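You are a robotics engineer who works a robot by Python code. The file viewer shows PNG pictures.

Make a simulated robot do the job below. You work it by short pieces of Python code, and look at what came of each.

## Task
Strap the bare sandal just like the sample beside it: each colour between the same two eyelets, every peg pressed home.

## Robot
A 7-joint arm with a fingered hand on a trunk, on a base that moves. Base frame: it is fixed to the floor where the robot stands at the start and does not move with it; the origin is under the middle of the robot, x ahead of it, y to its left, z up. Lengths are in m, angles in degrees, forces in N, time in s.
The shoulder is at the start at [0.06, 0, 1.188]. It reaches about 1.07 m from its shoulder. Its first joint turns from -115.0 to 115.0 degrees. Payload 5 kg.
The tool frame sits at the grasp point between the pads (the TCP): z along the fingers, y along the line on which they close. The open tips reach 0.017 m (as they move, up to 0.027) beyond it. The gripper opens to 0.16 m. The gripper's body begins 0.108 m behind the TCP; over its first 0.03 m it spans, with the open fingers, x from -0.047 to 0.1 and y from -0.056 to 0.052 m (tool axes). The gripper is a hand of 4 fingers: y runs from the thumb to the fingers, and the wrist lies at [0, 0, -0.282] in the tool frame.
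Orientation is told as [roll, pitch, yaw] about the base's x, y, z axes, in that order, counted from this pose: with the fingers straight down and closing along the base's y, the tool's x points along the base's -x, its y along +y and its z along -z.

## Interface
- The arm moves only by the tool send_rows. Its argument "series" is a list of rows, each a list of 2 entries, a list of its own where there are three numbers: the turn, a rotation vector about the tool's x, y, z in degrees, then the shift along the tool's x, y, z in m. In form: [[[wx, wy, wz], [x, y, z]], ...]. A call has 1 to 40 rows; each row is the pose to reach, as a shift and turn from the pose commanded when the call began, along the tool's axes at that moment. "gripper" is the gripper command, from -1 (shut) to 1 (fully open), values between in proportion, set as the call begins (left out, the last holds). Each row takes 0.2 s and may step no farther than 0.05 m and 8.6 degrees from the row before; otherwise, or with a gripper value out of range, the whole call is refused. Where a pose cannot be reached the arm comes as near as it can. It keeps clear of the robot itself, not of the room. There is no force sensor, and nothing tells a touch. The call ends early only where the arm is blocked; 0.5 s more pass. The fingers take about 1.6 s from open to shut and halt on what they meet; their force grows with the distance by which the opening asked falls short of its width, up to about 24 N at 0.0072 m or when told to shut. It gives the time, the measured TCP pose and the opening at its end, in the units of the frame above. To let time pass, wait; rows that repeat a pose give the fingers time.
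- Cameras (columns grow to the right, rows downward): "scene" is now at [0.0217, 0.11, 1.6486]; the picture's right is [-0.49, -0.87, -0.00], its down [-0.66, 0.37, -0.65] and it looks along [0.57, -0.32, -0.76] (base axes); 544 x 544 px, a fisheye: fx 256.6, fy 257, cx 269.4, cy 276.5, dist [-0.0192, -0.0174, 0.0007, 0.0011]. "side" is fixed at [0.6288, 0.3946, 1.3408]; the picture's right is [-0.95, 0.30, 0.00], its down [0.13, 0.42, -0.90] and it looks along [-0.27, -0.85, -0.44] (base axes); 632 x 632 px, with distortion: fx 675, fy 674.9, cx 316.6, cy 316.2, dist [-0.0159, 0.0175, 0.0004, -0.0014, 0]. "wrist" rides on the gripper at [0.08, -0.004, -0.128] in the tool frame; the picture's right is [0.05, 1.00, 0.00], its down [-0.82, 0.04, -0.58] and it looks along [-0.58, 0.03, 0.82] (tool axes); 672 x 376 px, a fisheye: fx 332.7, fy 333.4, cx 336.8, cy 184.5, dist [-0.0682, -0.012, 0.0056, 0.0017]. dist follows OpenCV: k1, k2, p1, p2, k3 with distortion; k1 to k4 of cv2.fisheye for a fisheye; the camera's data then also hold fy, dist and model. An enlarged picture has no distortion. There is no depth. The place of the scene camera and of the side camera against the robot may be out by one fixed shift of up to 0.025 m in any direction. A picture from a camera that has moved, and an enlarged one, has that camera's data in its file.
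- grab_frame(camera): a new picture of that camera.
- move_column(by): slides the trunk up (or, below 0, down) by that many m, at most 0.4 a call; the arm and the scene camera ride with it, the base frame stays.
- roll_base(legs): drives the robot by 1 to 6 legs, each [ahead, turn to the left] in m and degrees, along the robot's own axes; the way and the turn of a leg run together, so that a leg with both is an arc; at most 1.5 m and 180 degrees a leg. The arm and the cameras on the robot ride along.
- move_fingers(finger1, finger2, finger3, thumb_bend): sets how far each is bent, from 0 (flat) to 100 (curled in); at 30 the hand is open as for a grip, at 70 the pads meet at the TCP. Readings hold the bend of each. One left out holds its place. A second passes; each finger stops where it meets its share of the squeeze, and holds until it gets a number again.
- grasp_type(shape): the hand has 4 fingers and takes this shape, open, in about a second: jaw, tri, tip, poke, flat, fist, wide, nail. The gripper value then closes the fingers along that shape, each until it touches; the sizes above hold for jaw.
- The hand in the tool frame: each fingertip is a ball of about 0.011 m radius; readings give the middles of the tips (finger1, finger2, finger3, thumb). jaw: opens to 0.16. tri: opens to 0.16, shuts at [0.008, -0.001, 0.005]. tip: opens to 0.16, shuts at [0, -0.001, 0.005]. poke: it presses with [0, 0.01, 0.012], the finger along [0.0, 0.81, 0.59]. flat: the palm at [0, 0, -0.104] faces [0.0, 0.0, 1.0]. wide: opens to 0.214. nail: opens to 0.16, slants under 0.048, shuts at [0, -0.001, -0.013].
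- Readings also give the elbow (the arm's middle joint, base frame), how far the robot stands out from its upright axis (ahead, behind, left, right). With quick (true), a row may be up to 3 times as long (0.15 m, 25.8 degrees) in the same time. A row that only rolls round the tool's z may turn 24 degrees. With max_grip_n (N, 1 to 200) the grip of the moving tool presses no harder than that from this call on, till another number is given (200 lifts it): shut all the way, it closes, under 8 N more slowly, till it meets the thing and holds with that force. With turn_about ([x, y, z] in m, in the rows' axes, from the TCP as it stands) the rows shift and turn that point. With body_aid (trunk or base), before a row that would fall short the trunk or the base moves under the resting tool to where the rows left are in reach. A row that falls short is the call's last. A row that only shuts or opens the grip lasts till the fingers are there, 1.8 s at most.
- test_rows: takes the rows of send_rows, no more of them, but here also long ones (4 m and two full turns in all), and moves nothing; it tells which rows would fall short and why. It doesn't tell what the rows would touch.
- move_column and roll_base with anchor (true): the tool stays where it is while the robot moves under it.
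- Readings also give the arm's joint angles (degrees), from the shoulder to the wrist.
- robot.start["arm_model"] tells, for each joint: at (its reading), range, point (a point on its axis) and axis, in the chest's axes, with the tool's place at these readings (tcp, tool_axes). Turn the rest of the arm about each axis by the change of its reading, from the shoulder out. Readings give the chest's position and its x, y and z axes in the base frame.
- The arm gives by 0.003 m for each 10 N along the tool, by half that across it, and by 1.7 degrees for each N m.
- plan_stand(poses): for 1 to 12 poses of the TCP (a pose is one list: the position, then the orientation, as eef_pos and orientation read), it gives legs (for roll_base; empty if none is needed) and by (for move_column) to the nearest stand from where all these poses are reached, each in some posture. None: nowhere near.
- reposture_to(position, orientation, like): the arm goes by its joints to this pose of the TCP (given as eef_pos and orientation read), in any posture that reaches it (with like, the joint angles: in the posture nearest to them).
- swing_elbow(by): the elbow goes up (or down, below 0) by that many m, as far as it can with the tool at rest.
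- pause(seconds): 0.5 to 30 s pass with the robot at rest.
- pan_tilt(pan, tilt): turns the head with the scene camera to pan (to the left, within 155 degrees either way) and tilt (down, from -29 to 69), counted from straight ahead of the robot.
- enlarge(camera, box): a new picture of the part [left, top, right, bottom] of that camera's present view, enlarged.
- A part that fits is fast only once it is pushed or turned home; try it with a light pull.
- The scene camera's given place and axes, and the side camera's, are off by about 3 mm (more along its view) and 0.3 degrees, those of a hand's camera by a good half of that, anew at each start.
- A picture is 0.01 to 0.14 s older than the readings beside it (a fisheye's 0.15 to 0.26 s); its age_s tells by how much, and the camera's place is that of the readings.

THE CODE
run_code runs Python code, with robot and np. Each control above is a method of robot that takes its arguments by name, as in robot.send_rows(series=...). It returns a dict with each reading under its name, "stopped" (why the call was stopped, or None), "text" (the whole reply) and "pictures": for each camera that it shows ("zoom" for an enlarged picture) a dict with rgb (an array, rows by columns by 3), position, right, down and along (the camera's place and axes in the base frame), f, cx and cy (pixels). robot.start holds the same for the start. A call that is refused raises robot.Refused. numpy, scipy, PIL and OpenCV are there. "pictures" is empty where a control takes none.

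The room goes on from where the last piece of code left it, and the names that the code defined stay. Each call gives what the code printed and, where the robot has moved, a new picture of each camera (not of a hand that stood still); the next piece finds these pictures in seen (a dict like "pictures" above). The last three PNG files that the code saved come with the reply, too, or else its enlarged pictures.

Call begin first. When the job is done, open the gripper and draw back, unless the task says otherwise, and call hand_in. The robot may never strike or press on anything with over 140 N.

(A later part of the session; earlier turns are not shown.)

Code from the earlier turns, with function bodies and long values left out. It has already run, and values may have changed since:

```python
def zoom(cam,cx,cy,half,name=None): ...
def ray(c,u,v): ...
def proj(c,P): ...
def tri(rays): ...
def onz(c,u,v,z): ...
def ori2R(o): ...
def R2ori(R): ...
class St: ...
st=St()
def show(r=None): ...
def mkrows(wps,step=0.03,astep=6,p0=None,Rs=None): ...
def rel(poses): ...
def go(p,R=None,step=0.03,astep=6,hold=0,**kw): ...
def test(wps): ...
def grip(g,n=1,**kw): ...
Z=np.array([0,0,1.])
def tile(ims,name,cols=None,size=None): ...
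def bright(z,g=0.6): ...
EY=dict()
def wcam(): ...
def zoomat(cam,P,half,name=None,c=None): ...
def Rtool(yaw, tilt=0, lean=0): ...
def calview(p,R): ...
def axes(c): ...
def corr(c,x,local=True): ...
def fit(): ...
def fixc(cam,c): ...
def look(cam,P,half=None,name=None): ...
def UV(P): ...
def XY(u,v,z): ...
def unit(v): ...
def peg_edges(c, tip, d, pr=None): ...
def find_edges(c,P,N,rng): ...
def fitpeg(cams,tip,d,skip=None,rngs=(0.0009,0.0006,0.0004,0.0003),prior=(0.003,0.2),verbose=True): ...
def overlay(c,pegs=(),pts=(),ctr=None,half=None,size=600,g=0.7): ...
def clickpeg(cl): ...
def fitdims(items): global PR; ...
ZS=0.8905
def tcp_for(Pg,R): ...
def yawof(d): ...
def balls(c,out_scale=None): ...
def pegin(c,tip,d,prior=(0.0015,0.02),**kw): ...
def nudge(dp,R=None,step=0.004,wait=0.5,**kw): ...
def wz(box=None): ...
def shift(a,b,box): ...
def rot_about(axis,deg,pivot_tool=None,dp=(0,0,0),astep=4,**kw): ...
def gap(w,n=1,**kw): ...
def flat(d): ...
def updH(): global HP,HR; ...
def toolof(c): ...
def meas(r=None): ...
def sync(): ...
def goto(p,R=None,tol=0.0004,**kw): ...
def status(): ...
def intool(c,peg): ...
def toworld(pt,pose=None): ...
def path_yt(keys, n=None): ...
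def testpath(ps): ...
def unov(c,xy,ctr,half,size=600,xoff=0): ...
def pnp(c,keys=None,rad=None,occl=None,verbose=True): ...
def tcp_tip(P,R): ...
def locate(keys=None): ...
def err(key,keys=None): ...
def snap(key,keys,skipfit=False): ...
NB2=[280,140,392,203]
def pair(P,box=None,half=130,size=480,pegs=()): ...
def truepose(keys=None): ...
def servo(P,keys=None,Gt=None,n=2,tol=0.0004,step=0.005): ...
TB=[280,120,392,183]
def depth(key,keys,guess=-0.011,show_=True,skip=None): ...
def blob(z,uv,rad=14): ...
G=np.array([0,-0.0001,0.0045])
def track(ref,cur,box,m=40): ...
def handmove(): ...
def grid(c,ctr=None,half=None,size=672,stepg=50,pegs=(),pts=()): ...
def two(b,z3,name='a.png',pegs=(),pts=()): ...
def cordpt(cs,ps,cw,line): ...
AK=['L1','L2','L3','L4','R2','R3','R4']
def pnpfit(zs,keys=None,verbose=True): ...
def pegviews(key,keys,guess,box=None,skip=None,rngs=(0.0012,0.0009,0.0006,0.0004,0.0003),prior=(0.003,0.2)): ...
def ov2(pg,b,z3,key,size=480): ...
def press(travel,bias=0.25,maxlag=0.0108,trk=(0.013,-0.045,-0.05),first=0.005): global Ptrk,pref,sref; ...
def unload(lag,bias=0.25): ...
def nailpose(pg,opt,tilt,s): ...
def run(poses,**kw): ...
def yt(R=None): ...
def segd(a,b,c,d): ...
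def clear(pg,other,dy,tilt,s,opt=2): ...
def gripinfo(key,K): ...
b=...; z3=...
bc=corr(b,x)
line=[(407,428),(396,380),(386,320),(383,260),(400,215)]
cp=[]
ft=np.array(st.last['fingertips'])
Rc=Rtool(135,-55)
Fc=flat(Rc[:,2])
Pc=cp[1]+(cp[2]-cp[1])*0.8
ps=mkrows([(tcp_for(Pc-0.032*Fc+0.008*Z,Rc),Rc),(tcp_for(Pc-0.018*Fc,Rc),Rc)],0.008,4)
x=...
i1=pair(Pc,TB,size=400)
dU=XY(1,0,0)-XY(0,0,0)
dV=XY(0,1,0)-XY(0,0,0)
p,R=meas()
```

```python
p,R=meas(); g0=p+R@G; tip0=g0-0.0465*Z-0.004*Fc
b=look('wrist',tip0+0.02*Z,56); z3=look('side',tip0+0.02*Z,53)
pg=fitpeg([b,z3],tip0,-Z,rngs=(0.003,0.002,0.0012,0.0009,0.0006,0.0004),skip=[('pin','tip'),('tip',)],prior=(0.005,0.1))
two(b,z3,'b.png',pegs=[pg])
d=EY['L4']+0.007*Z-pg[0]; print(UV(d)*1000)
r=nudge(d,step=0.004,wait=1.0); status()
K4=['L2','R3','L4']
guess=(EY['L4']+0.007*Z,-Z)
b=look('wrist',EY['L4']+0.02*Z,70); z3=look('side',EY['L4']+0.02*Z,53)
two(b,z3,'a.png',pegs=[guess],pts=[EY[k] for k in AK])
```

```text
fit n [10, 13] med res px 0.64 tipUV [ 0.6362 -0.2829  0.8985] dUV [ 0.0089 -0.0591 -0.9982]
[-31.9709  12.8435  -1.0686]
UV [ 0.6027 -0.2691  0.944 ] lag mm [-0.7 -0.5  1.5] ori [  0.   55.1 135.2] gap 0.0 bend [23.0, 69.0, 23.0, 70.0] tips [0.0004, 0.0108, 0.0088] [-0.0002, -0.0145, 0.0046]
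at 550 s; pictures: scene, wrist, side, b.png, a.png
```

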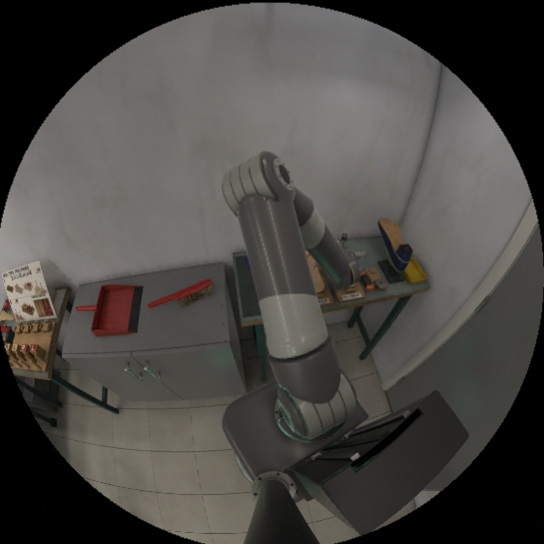

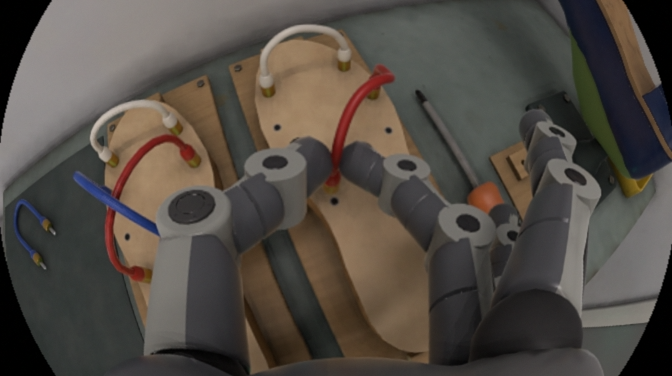

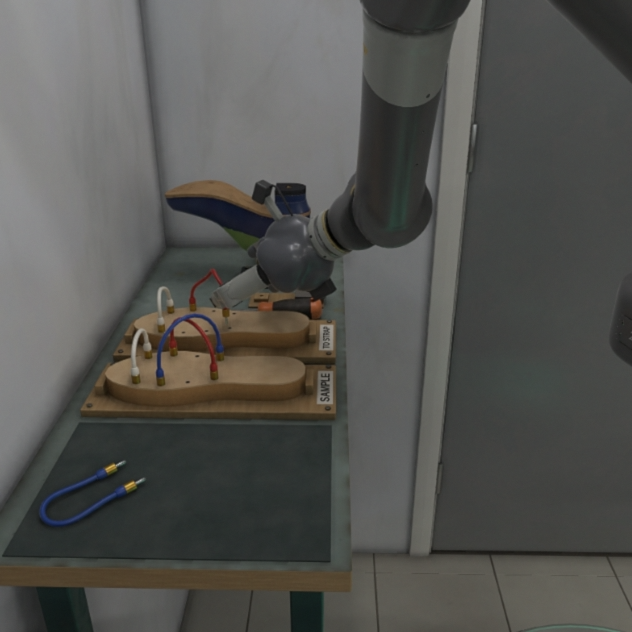

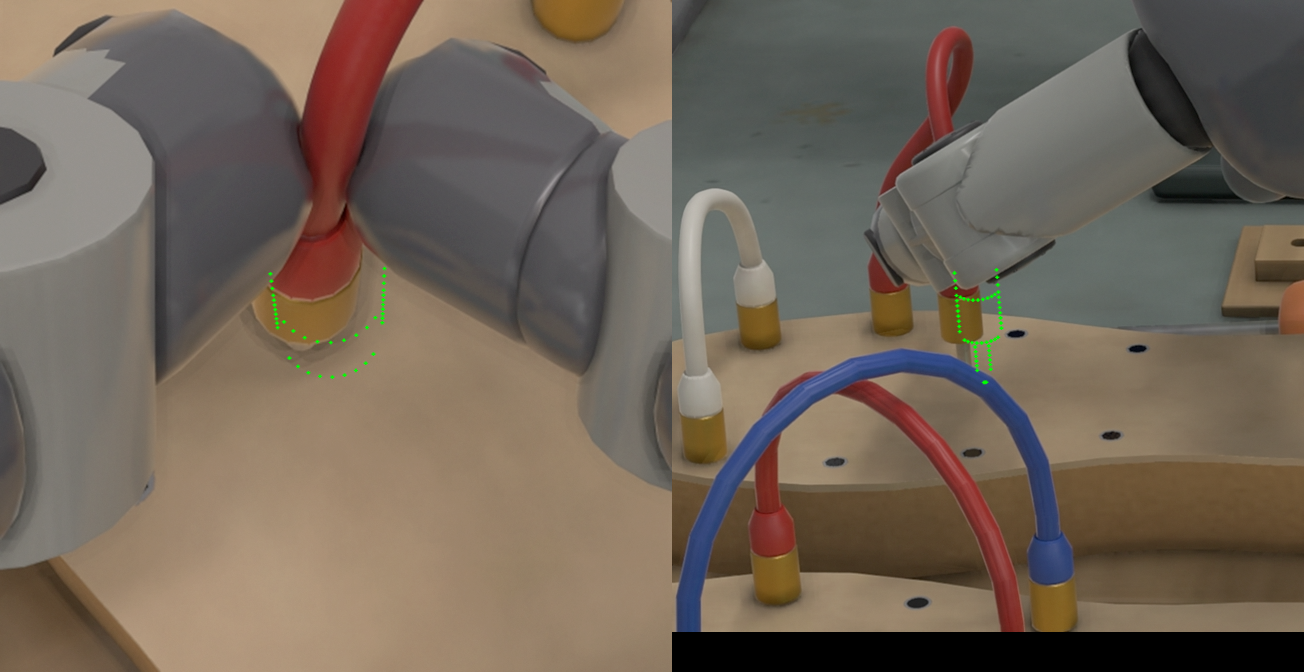

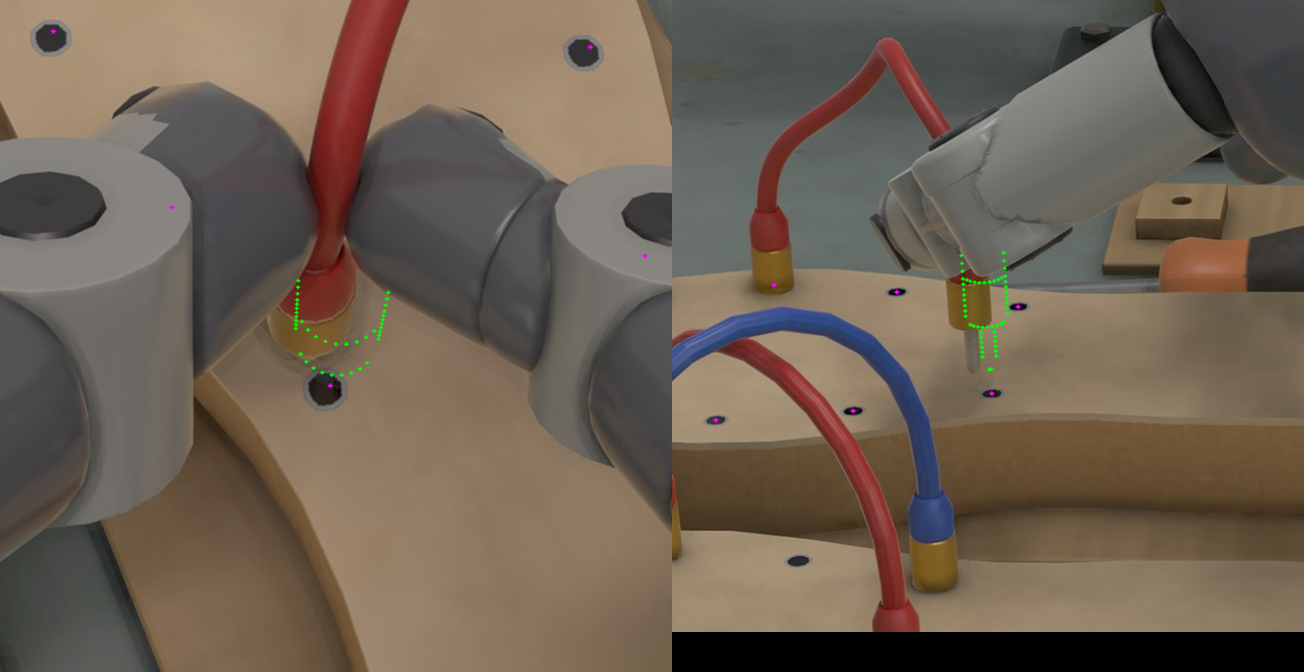

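```python
SK=[('pin','tip'),()]
pg,b,z3=pegviews('L4',K4,(EY['L4']+0.004*dU+0.002*dV+0.007*Z,-Z),box=NB2,skip=SK)
ims=ov2(pg,b,z3,'L4',size=400)
e=pg[0]-EY['L4']; r=nudge(-e+0.003*Z,step=0.002,wait=1.0)
pg,b,z3=pegviews('L4',['L2','R3'],(EY['L4']+0.003*Z,pg[1]),box=NB2,skip=SK)
tile(ims+ov2(pg,b,z3,'L4',size=400),'a.png',size=400)
```

```text
pnp [['L2', 'R3', 'L4']] maxres 0.7 dx mm [ 0.9 -0.4 -1.7]
fit n [28, 51] med res px 0.23 tipUV [ 0.6078 -0.268   0.8971] dUV [-0.0144  0.0468 -0.9988]
tip-eyelet [3.51 1.99 6.68]
pnp [['L2', 'R3']] maxres 0.1 dx mm [ 1.1 -0.2 -0.1]
fit n [26, 51] med res px 0.22 tipUV [ 0.6038 -0.2696  0.8933] dUV [-0.0151  0.0585 -0.9982]
tip-eyelet [-0.44  0.45  2.86]
at 552 s; pictures: scene, wrist, side, a.png
```

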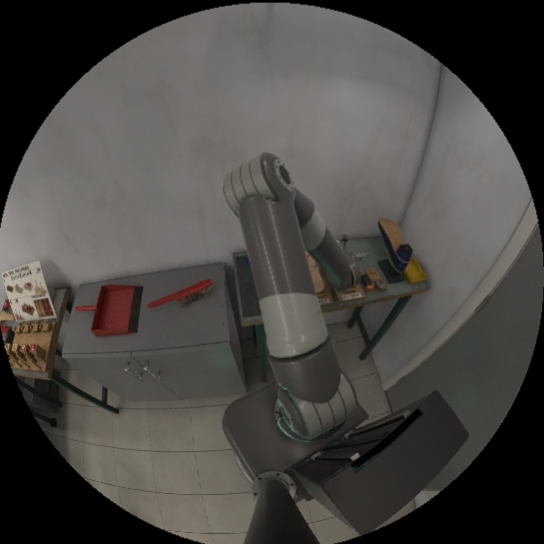

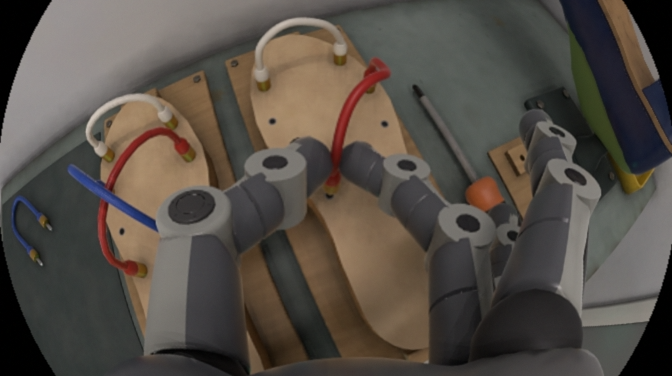

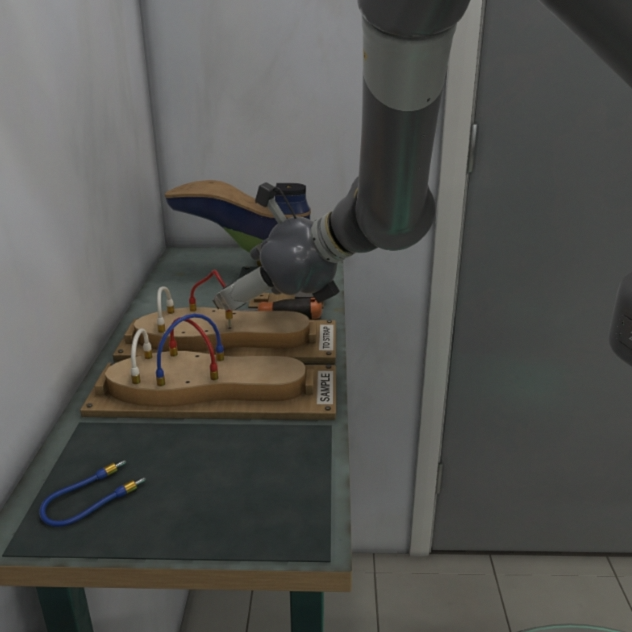

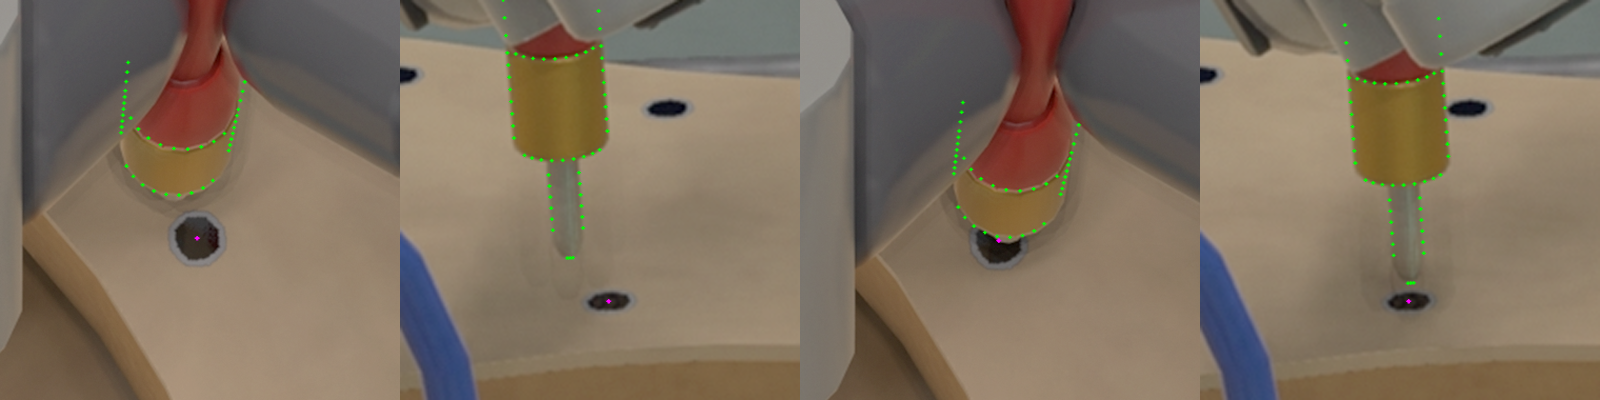

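```python
r=nudge(0.0003*dU-0.0003*dV-0.0052*Z,step=0.001)
pg,b,z3=pegviews('L4',['L2','R3'],(EY['L4']-0.0022*Z,pg[1]),box=NB2,skip=[('pin','tip'),('tip',)])
ims=ov2(pg,b,z3,'L4',size=400)
lean=pg[1].copy(); lean[2]=0
r=nudge(0.036*lean-0.001*Z,step=0.001)
pg,b,z3=pegviews('L4',['L2','R3'],(EY['L4']-0.003*Z,-Z),box=NB2,skip=[('pin','tip'),('tip',)])
tile(ims+ov2(pg,b,z3,'L4',size=400),'a.png',size=400)
```

```text
pnp [['L2', 'R3']] maxres 0.0 dx mm [ 0.5 -0.2  0.1]
fit n [25, 43] med res px 0.24 tipUV [ 0.6037 -0.2691  0.8887] dUV [-0.0313  0.0635 -0.9975]
tip-eyelet [-0.55  0.9  -1.8 ]
pnp [['L2', 'R3']] maxres 0.2 dx mm [ 0.5 -0.7 -0.3]
fit n [27, 45] med res px 0.28 tipUV [ 0.6038 -0.2688  0.8883] dUV [ 0.0089 -0.0049 -0.9999]
tip-eyelet [-0.46  1.22 -2.19]
at 556 s; pictures: scene, wrist, side, a.png
```

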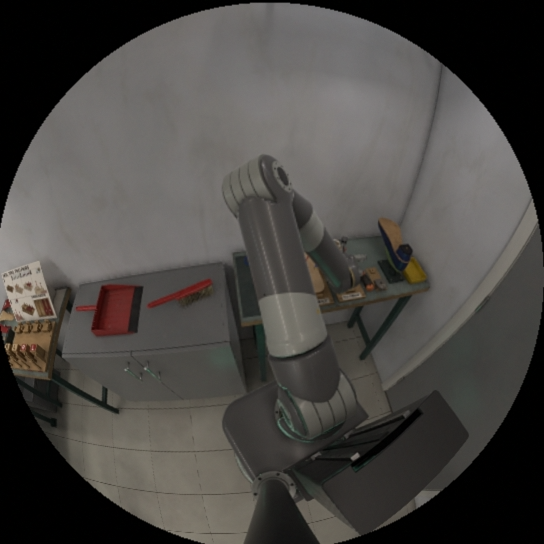

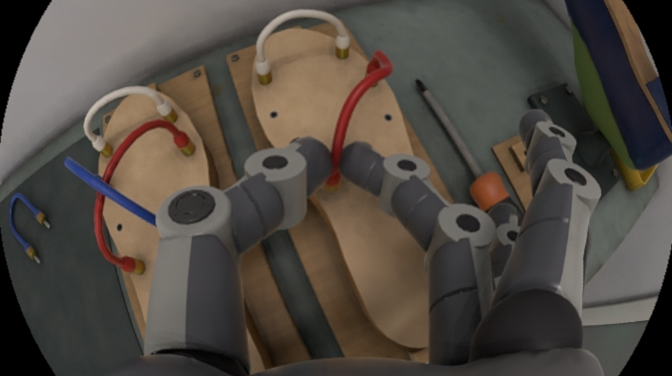

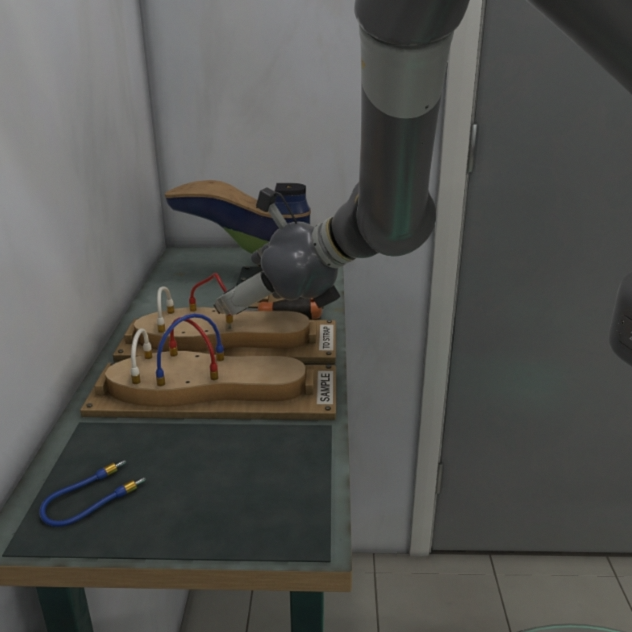

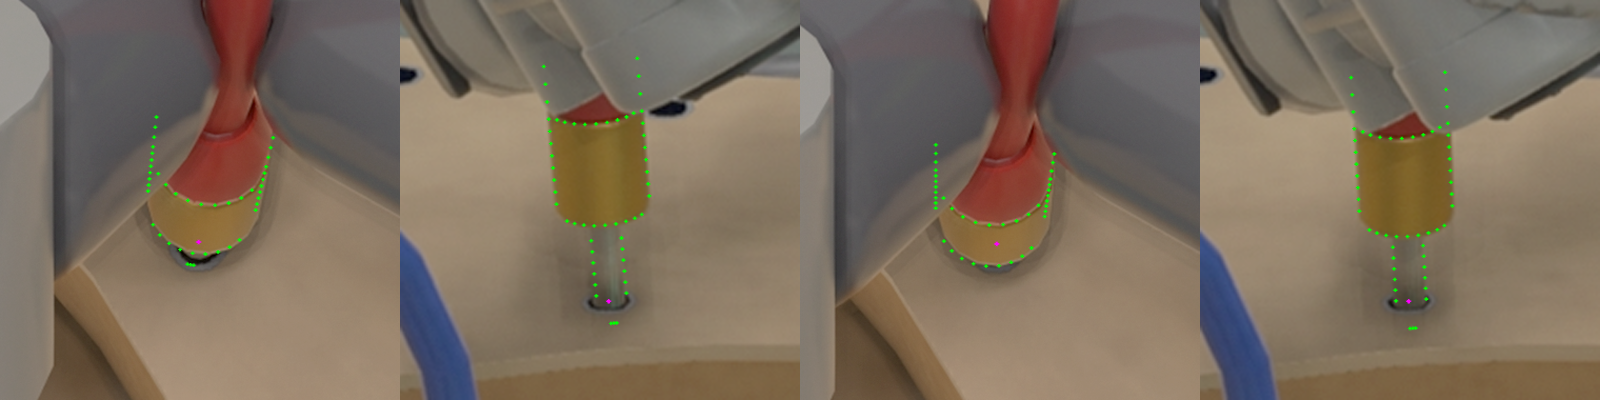

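```python
ims=[]
for i in range(4):
    lean=pg[1].copy(); lean[2]=0
    r=nudge(-0.0015*Z+0.018*lean,step=0.001)
    pg,b,z3=pegviews('L4',['L2','R3'],(pg[0]-0.0008*Z,pg[1]),box=NB2,skip=[('pin','tip'),('tip',)])
    ims.append(np.vstack(ov2(pg,b,z3,'L4',size=360)))
    if np.degrees(np.arccos(-pg[1][2]))>7 or pg[0][2]-ZS<-0.0075: break
tile(ims,'a.png',size=720)
```

```text
pnp [['L2', 'R3']] maxres 0.1 dx mm [ 0.7 -0.4 -0.2]
fit n [24, 42] med res px 0.26 tipUV [ 0.6037 -0.2693  0.8876] dUV [ 0.0069 -0.0311 -0.9995]
tip-eyelet [-0.52  0.77 -2.86]
pnp [['L2', 'R3']] maxres 0.3 dx mm [-0.5 -1.9 -0.1]
fit n [29, 36] med res px 0.25 tipUV [ 0.6035 -0.2702  0.8868] dUV [-0.0193 -0.0502 -0.9986]
tip-eyelet [-0.76 -0.13 -3.61]
pnp [['L2', 'R3']] maxres 0.1 dx mm [ 0.4 -0.6  0.5]
fit n [27, 35] med res px 0.25 tipUV [ 0.6038 -0.2693  0.8864] dUV [ 0.0126  0.0175 -0.9998]
tip-eyelet [-0.49  0.7  -4.02]
pnp [['L2', 'R3']] maxres 0.2 dx mm [ 0.3 -0.4 -0.8]
fit n [28, 36] med res px 0.48 tipUV [ 0.6035 -0.27    0.8835] dUV [ 0.0014 -0.0131 -0.9999]
tip-eyelet [-0.77  0.06 -6.95]
at 561 s; pictures: scene, wrist, side, a.png
```

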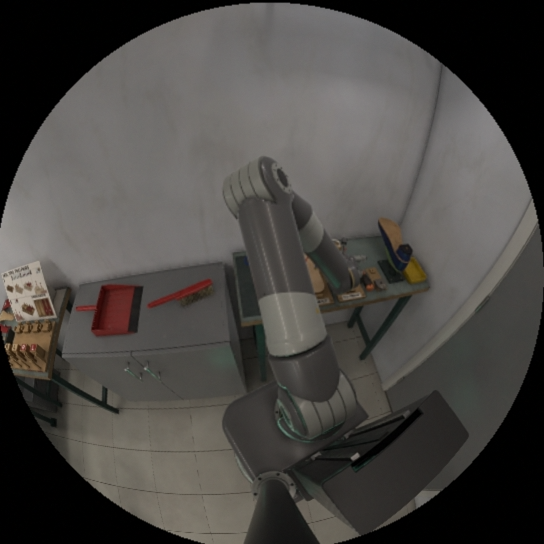

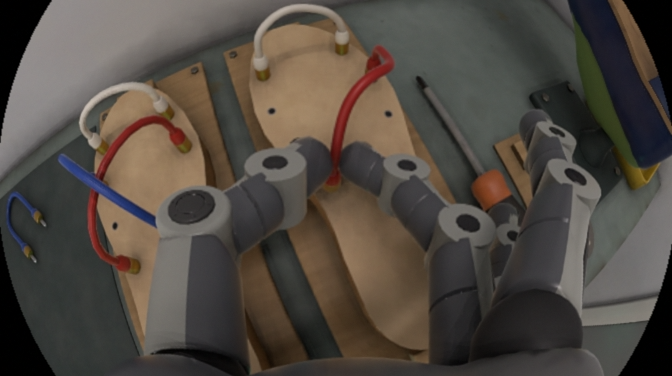

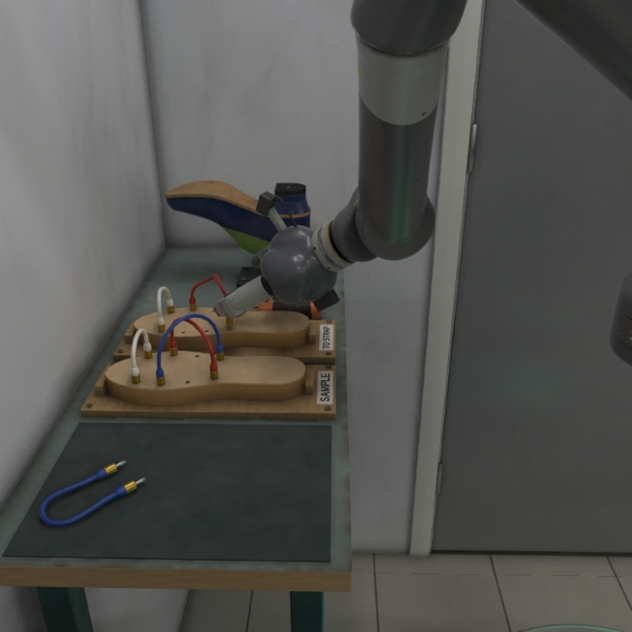

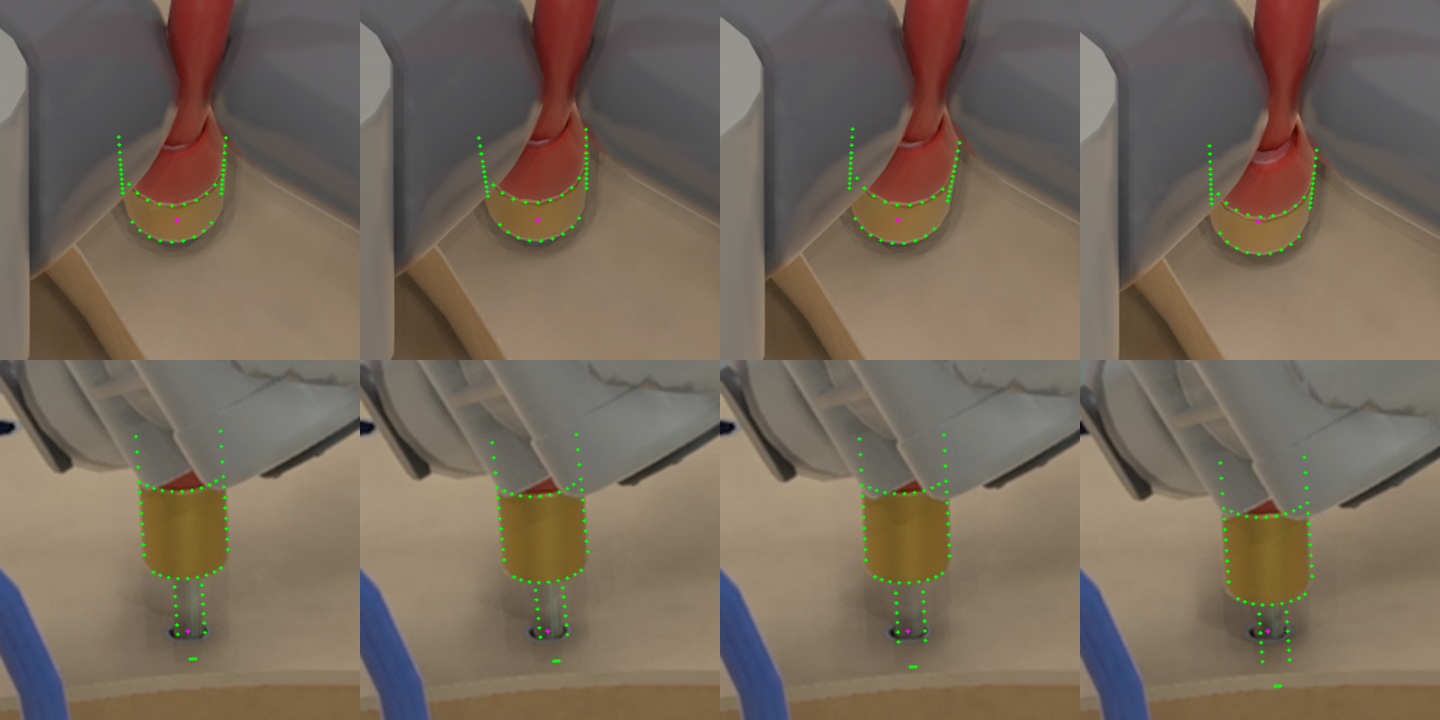

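```python
r=nudge(-0.0018*Z,step=0.001)
pg,b,z3=pegviews('L4',['L2','R3'],(pg[0]-0.0012*Z,pg[1]),box=NB2,skip=[('pin','tip'),('pin','tip')])
ims=ov2(pg,b,z3,'L4',size=400)
r=nudge(0.001*Z,step=0.001)
r=gap(0.016); status()
r=nudge(-0.025*Fc+0.004*Z,step=0.005)
pg,ims2=depth('L4',['L2','R3','L3'],guess=pg[0][2]-ZS)
tile(ims+[ims2[0],ims2[2]],'a.png',size=400)
```

```text
pnp [['L2', 'R3']] maxres 0.1 dx mm [-0.1 -1.  -0.8]
fit n [28, 30] med res px 0.28 tipUV [ 0.6035 -0.2701  0.8833] dUV [ 0.0014 -0.0209 -0.9998]
tip-eyelet [-0.79 -0.1  -7.12]
UV [ 0.5986 -0.2703  0.9288] lag mm [-0.7 -0.5  0. ] ori [  0.1  55.2 135.1] gap 0.017 bend [2.0, 66.0, 2.0, 66.0] tips [-0.0004, 0.0189, 0.0062] [-0.0001, -0.0209, 0.0041]
pnp [['L2', 'R3', 'L3']] maxres 0.3 dx mm [ 0.3 -1.8 -0.6]
fit n [40, 35] med res px 0.28 tipUV [ 0.6032 -0.2692  0.8835] dUV [-0.05    0.0279 -0.9984]
tip-eyelet [-1.0753  0.8137 -6.9599]
at 566 s; pictures: scene, wrist, side, a.png
```

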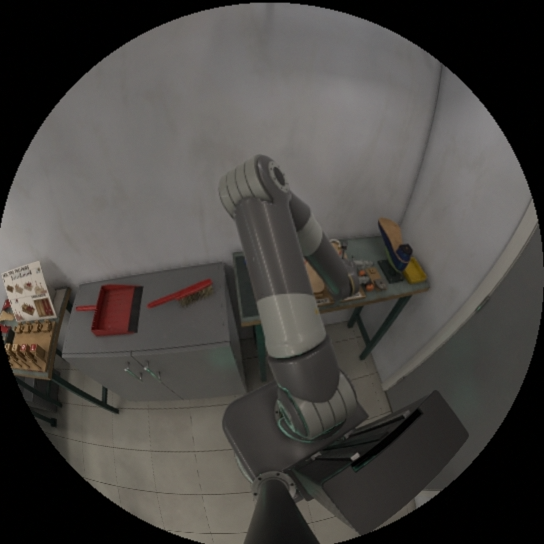

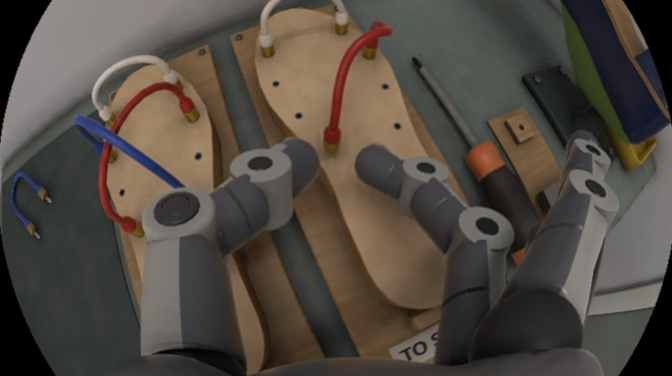

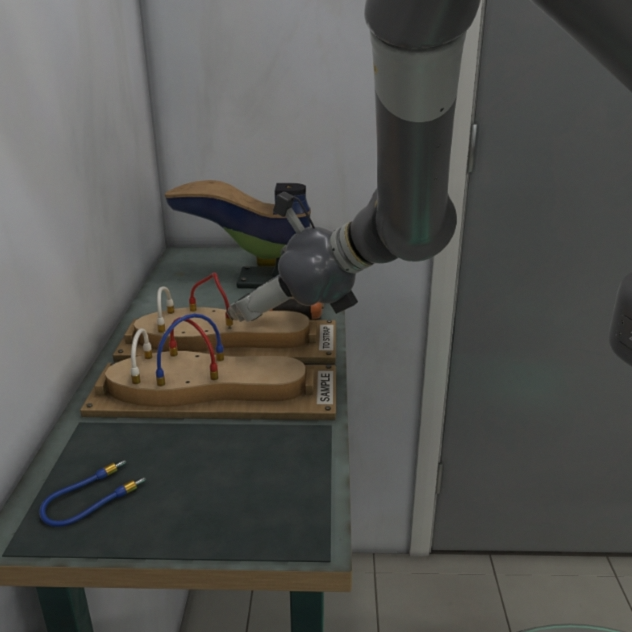

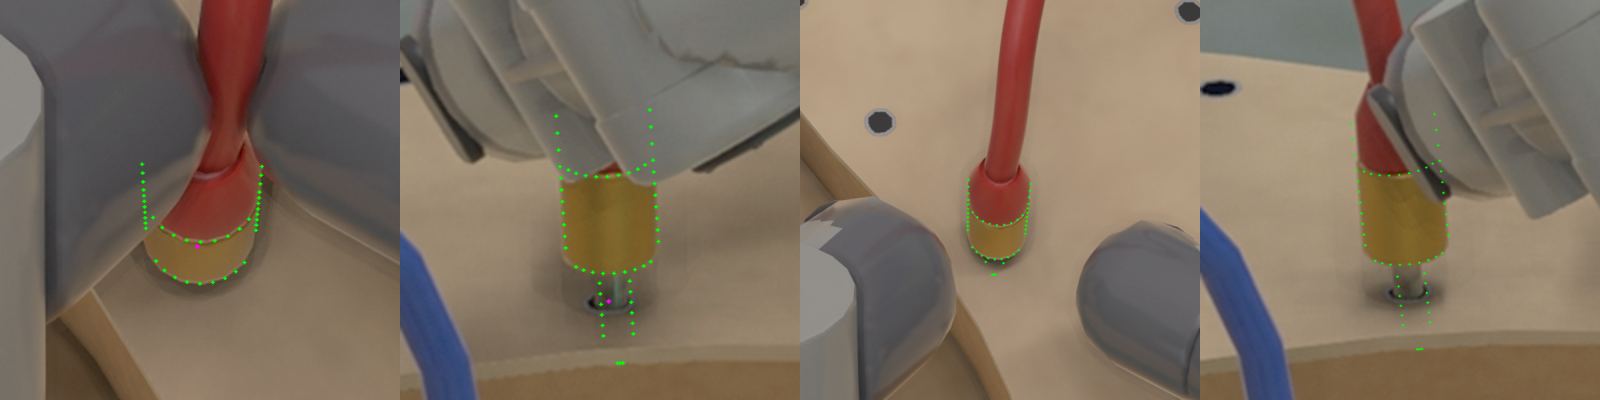

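```python
pL4=pg
Rq=Rtool(150,-40); F=flat(Rq[:,2])
Pg=pL4[0]-(0.013+0.021)*pL4[1]; print(UV(Pg))
ps=mkrows([(tcp_for(Pg-0.028*F+0.004*Z,Rq),Rq),(tcp_for(Pg-0.018*F,Rq),Rq)],0.008,4)
if testpath(ps):
    r=run(ps,gripper=0.016/0.08-1,max_grip_n=200); st.last=robot.pause(seconds=0.5); print(st.last['elbow'])
    K4=['L2','L3','R3','R4']
    (p,R),x=truepose(K4); e=Pg-(p+R@G); print(UV(e)*1000)
    r=nudge(e-0.002*F,step=0.004)
    x=servo(Pg,K4)
    tile(pair(Pg,TB),'a.png',size=480)
```

```text
[ 0.6049 -0.2702  0.9174]
every row is in reach
fingertips at the last pose, as now bent (base frame): [[0.413, -0.557, 0.951], [0.458, -0.461, 0.916], [0.374, -0.534, 0.913], [0.477, -0.425, 0.917]]
[0.3287, -0.101, 1.4423]
pnp [['L2', 'L3', 'R3', 'R4']] maxres 0.4 dx mm [ 0.5 -0.7 -1.3]
[17.5922 -2.5916 -0.8667]
pnp [['L2', 'L3', 'R3']] maxres 0.3 dx mm [ 0.4 -0.9 -0.4]
servo err [ 2.27 -0.5  -0.57]
pnp [['L2', 'L3', 'R3']] maxres 0.4 dx mm [ 1.   0.8 -1.3]
servo err [ 0.14 -0.09  0.7 ]
pnp [['L2', 'L3', 'R3']] maxres 0.6 dx mm [ 1.1  0.1 -1.2]
servo err [ 0.17 -0.12 -0.27]
at 572 s; pictures: scene, wrist, side, a.png
```

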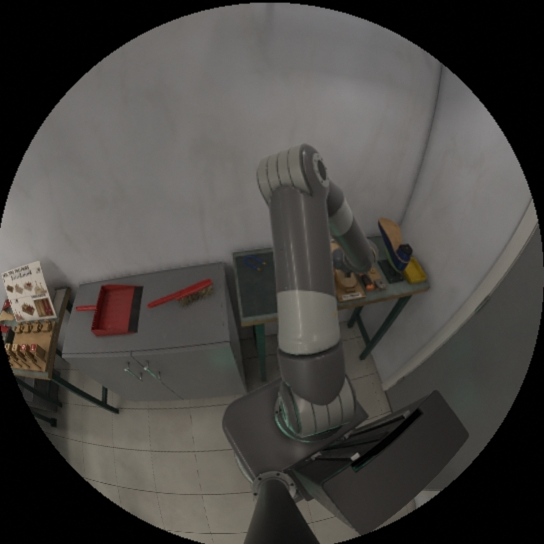

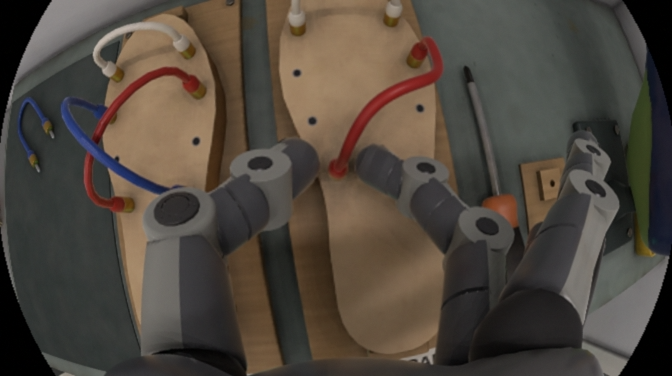

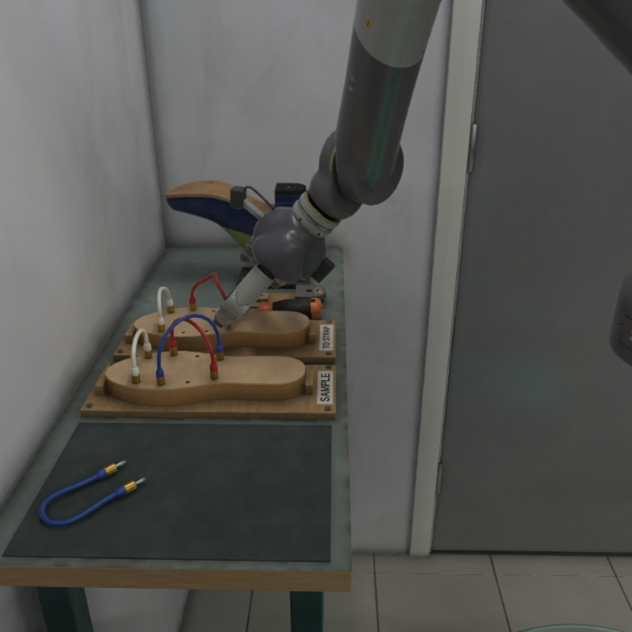

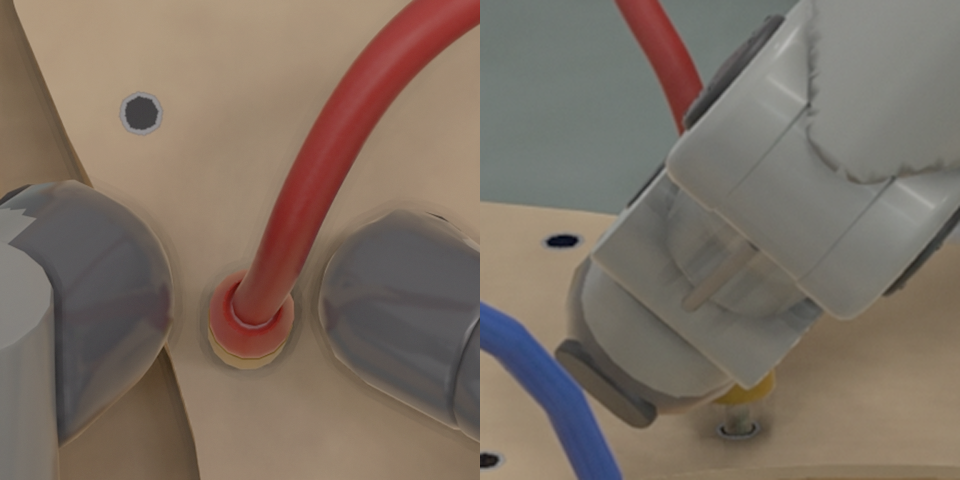

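```python
r=grip(-1,1,max_grip_n=200); r=robot.pause(seconds=0.5); print(r['bend'],r['finger_gap'])
r=robot.move_fingers(finger1=0,finger3=0); st.last=r; status()
if r['bend'][2]>5: r=robot.move_fingers(finger3=0); st.last=r; status()
tile(pair(Pg,TB),'a.png',size=480)
lag=press(0.0075); print(st.last['fingertips'],st.last['bend'])
```

```text
[25.0, 70.0, 24.0, 69.0] 0.005
UV [ 0.6021 -0.2689  0.9203] lag mm [-0.3 -1.2  0.2] ori [  0.2  40.4 150.1] gap 0.1256 bend [4.0, 70.0, 2.0, 69.0] tips [0.0006, 0.0127, 0.0057] [0.0003, -0.0133, 0.0034]
cmd mm [ 0.9 -0.2 -5. ] seen (u,z) mm [ 0.48 -1.64] 0.99 ori [0.2, 40.5, 150.0] gap 0.126
cmd mm [ 1.1 -0.2 -6.5] seen (u,z) mm [ 0.41 -2.33] 0.98 ori [-0.1, 40.7, 150.0] gap 0.126
cmd mm [ 1.3 -0.3 -8. ] seen (u,z) mm [ 0.93 -2.85] 0.99 ori [-0.1, 40.7, 150.0] gap 0.1259
cmd mm [ 1.5 -0.3 -9.5] seen (u,z) mm [ 0.67 -5.21] 0.99 ori [0.0, 40.7, 149.8] gap 0.1295
cmd mm [  1.3  -0.3 -11. ] seen (u,z) mm [ 0.43 -7.12] 0.99 ori [0.1, 40.7, 149.9] gap 0.1295
cmd mm [  1.2  -0.2 -12.5] seen (u,z) mm [ 0.26 -7.09] 0.99 ori [0.1, 40.7, 149.9] gap 0.1295
cmd mm [  1.6  -0.3 -14. ] seen (u,z) mm [-0.05 -7.51] 0.98 ori [-0.1, 40.9, 149.9] gap 0.1296
cmd mm [  1.8  -0.4 -15.5] seen (u,z) mm [ 0.4  -7.92] 0.99 ori [-0.1, 40.9, 149.9] gap 0.1296
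seated? lag 7.6
[[0.0296, 0.1267, -0.0178], [0.0006, 0.0127, 0.0057], [-0.0296, 0.1261, -0.0165], [0.0003, -0.0133, 0.0034]] [0.0, 70.0, 0.0, 69.0]
at 585 s; pictures: scene, wrist, side, a.png, b.png
```

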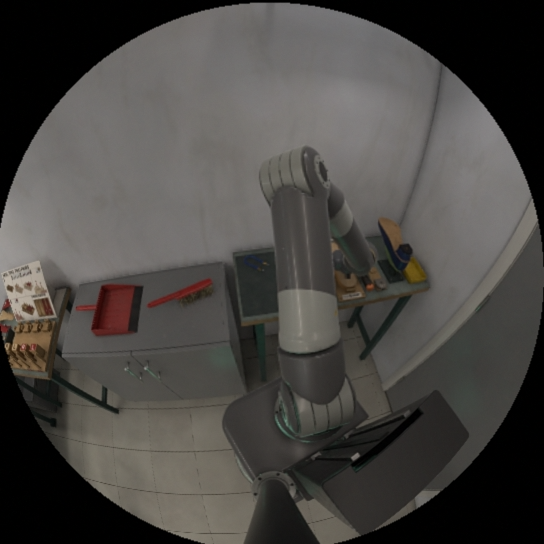

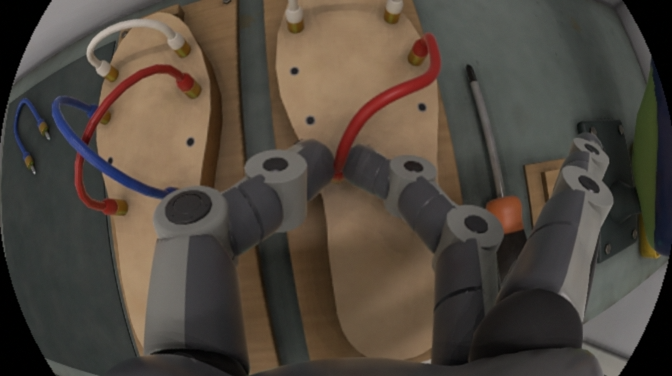

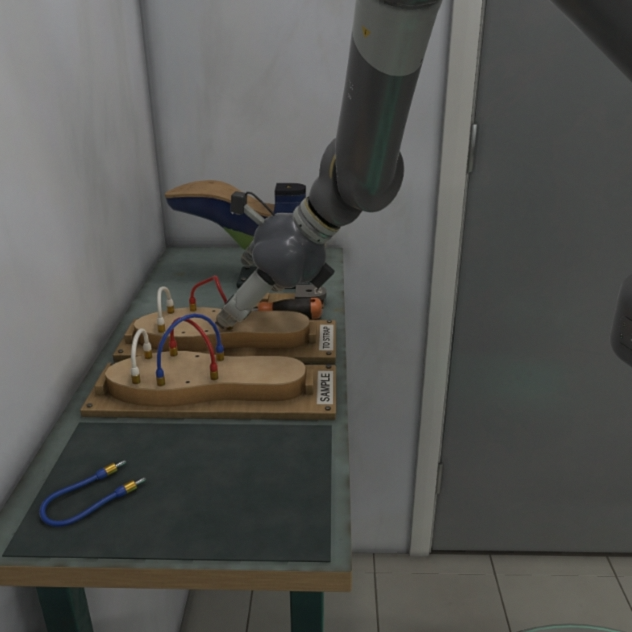

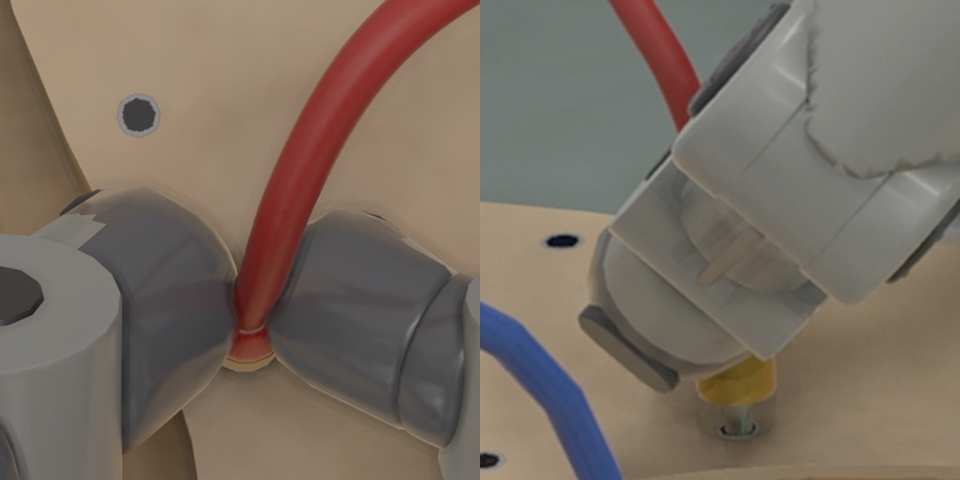

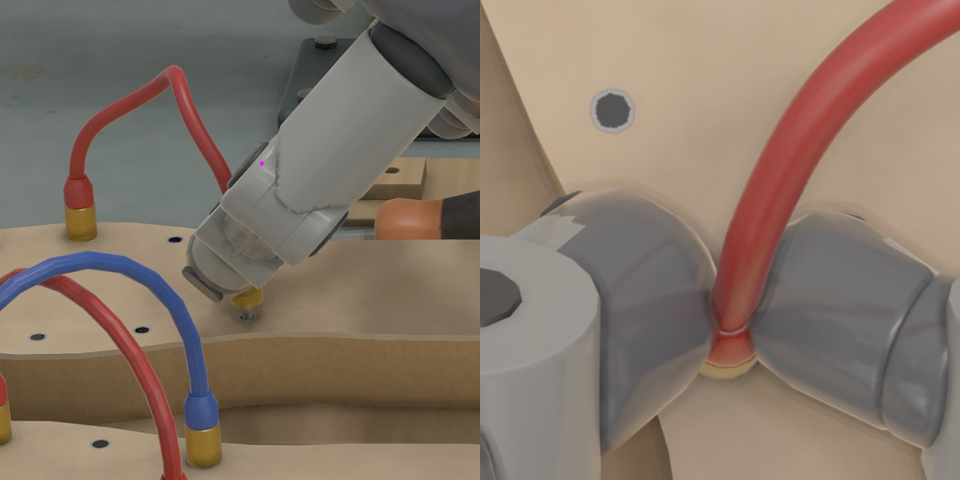

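```python
i0=overlay(look('side',EY['L4']+0.01*Z,53),ctr=EY['L4']+0.01*Z,half=100,size=400)
unload(lag-0.0005)
r=robot.move_fingers(finger2=66,thumb_bend=66); st.last=r
r=nudge(0.003*Z,step=0.002)
r=nudge(-0.030*F+0.003*Z,step=0.005)
r=nudge(-0.010*F+0.02*Z,step=0.01); status()
pg,ims=depth('L4',['L3','R3','R4'],guess=-0.0125)
tile([i0]+ims,'a.png',size=400)
```

```text
UV [ 0.562  -0.2616  0.938 ] lag mm [ 0.7 -0.8  0.2] ori [  0.1  40.4 150.1] gap 0.1366 bend [0.0, 66.0, 0.0, 65.0] tips [0.0004, 0.0191, 0.0056] [-0.0003, -0.0205, 0.0037]
pnp [['L3', 'R3', 'R4']] maxres 0.2 dx mm [ 0.7 -0.8  0.1]
fit n [39, 40] med res px 0.26 tipUV [ 0.6037 -0.2696  0.877 ] dUV [-0.0197  0.013  -0.9997]
tip-eyelet [ -0.514    0.453  -13.4562]
at 593 s; pictures: scene, wrist, side, a.png
```

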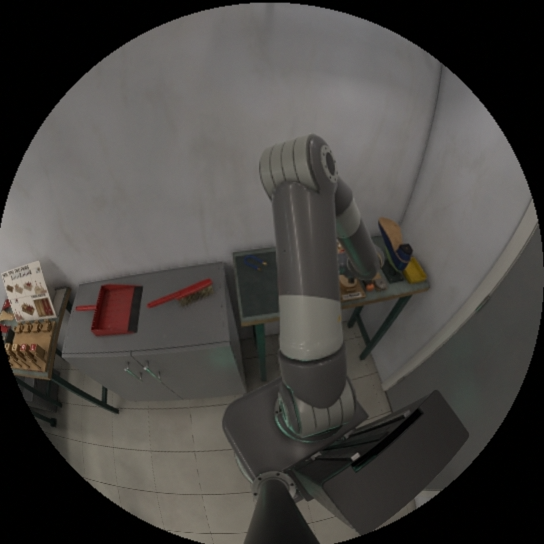

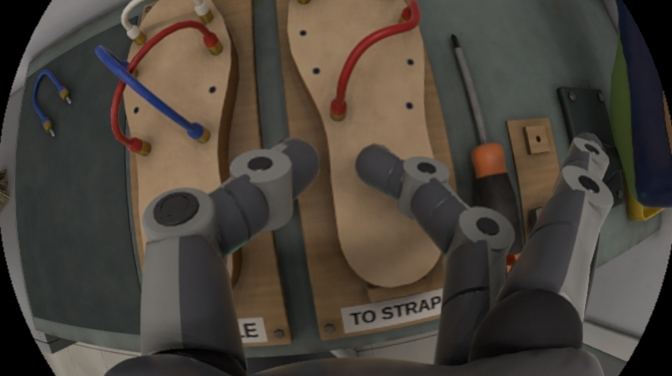

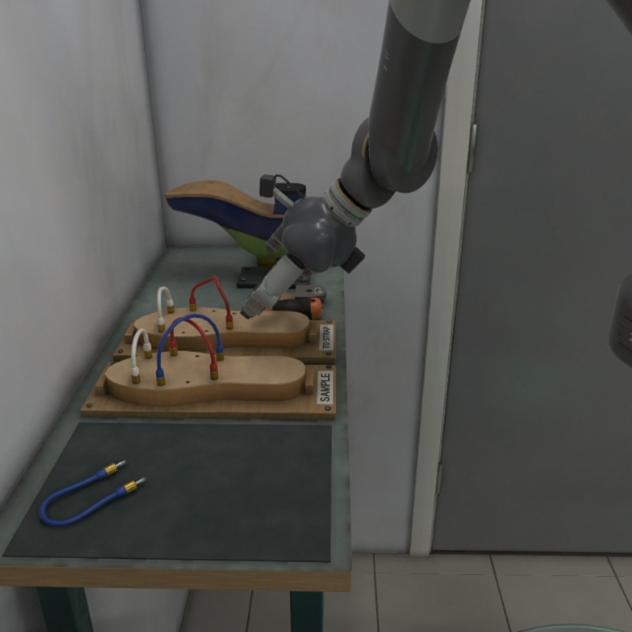

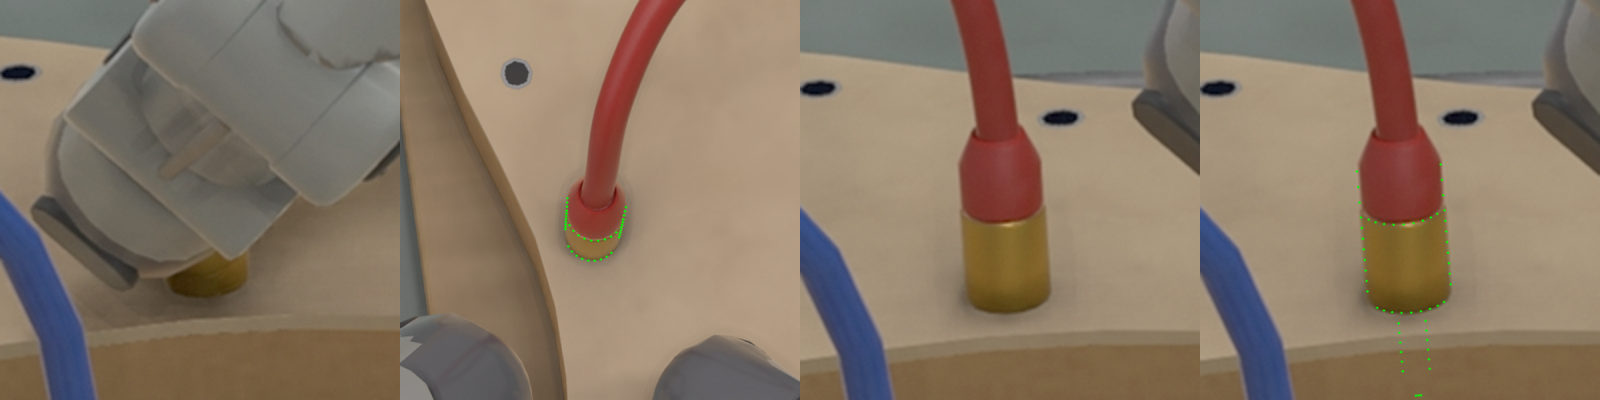

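```python
print([(j['range']) for j in robot.start['arm_model']['joints']] if 'joints' in robot.start['arm_model'] else robot.start['arm_model'])
ps=path_yt([(st.p,150,-40),(XY(0.55,-0.25,1.07),150,-30),(XY(0.57,-0.08,1.07),95,-5),(XY(0.62,0.0,1.02),50,0)])
if testpath(ps):
    r=run(ps); r=robot.grasp_type(shape='nail'); st.last=r; r=gap(0.03,max_grip_n=5); status(); show(); print(st.last['elbow'])
    Pb=XY(0.685,0.02,0.86)
    b=look('wrist',Pb,100); z3=look('side',Pb,70)
    two(b,z3,'a.png')
```

```text
{'at': [67.9, 37.49, -42.39, 83.57, 2.68, 81.72, 132.85], 'range': [[-112.0, 112.0], [-18.0, 155.0], [-147.0, 147.0], [2.0, 147.0], [-164.0, 164.0], [-164.0, 164.0], [-172.0, 172.0]], 'point': [[0.06, 0.0002, -0.0999], [0.06, 0.0002, 0.0001], [0.0866, -0.0652, 0.0922], [0.1326, -0.2494, 0.2893], [0.0961, -0.3756, 0.2775], [-0.0044, -0.6041, 0.1819], [-0.0044, -0.6041, 0.1119]], 'axis': [[0.0, -0.0002, -1.0], [0.9265, 0.3763, -0.0001], [0.229, -0.5637, 0.7936], [0.8856, -0.2178, -0.4102], [-0.3759, -0.8549, -0.3577], [0.5891, -0.635, -0.4997], [0.0001, -0.0006, -1.0]], 'slides': [False, False, False, False, False, False, False], 'tcp': [-0.0043, -0.6043, -0.0998], 'tool_axes': [[-1.0, -0.0002, -0.0001], [-0.0002, 1.0, -0.0006], [0.0001, -0.0006, -1.0]]}
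every row is in reach
fingertips at the last pose, as now bent (base frame): [[0.467, -0.143, 1.036], [0.569, -0.19, 1.013], [0.506, -0.098, 1.035], [0.6, -0.215, 1.015]]
UV [0.6179 0.002  1.0206] lag mm [ 1.6 -3.  -0.2] ori [-0.1  0.1 50.2] gap 0.0305 bend [1.0, 67.0, 3.0, 53.0] tips [-0.0005, 0.0257, -0.0121] [0.0002, -0.028, -0.0135]
t 603.9 pos [0.5837, -0.2007, 1.019] ori [0.0, 0.2, 50.1] gap 0.0305 q [-29.6, 64.6, -84.6, 97.4, 35.1, 98.3, 125.1] stopped None
[0.3848, 0.1426, 1.3389]
at 604 s; pictures: scene, wrist, side, a.png
```

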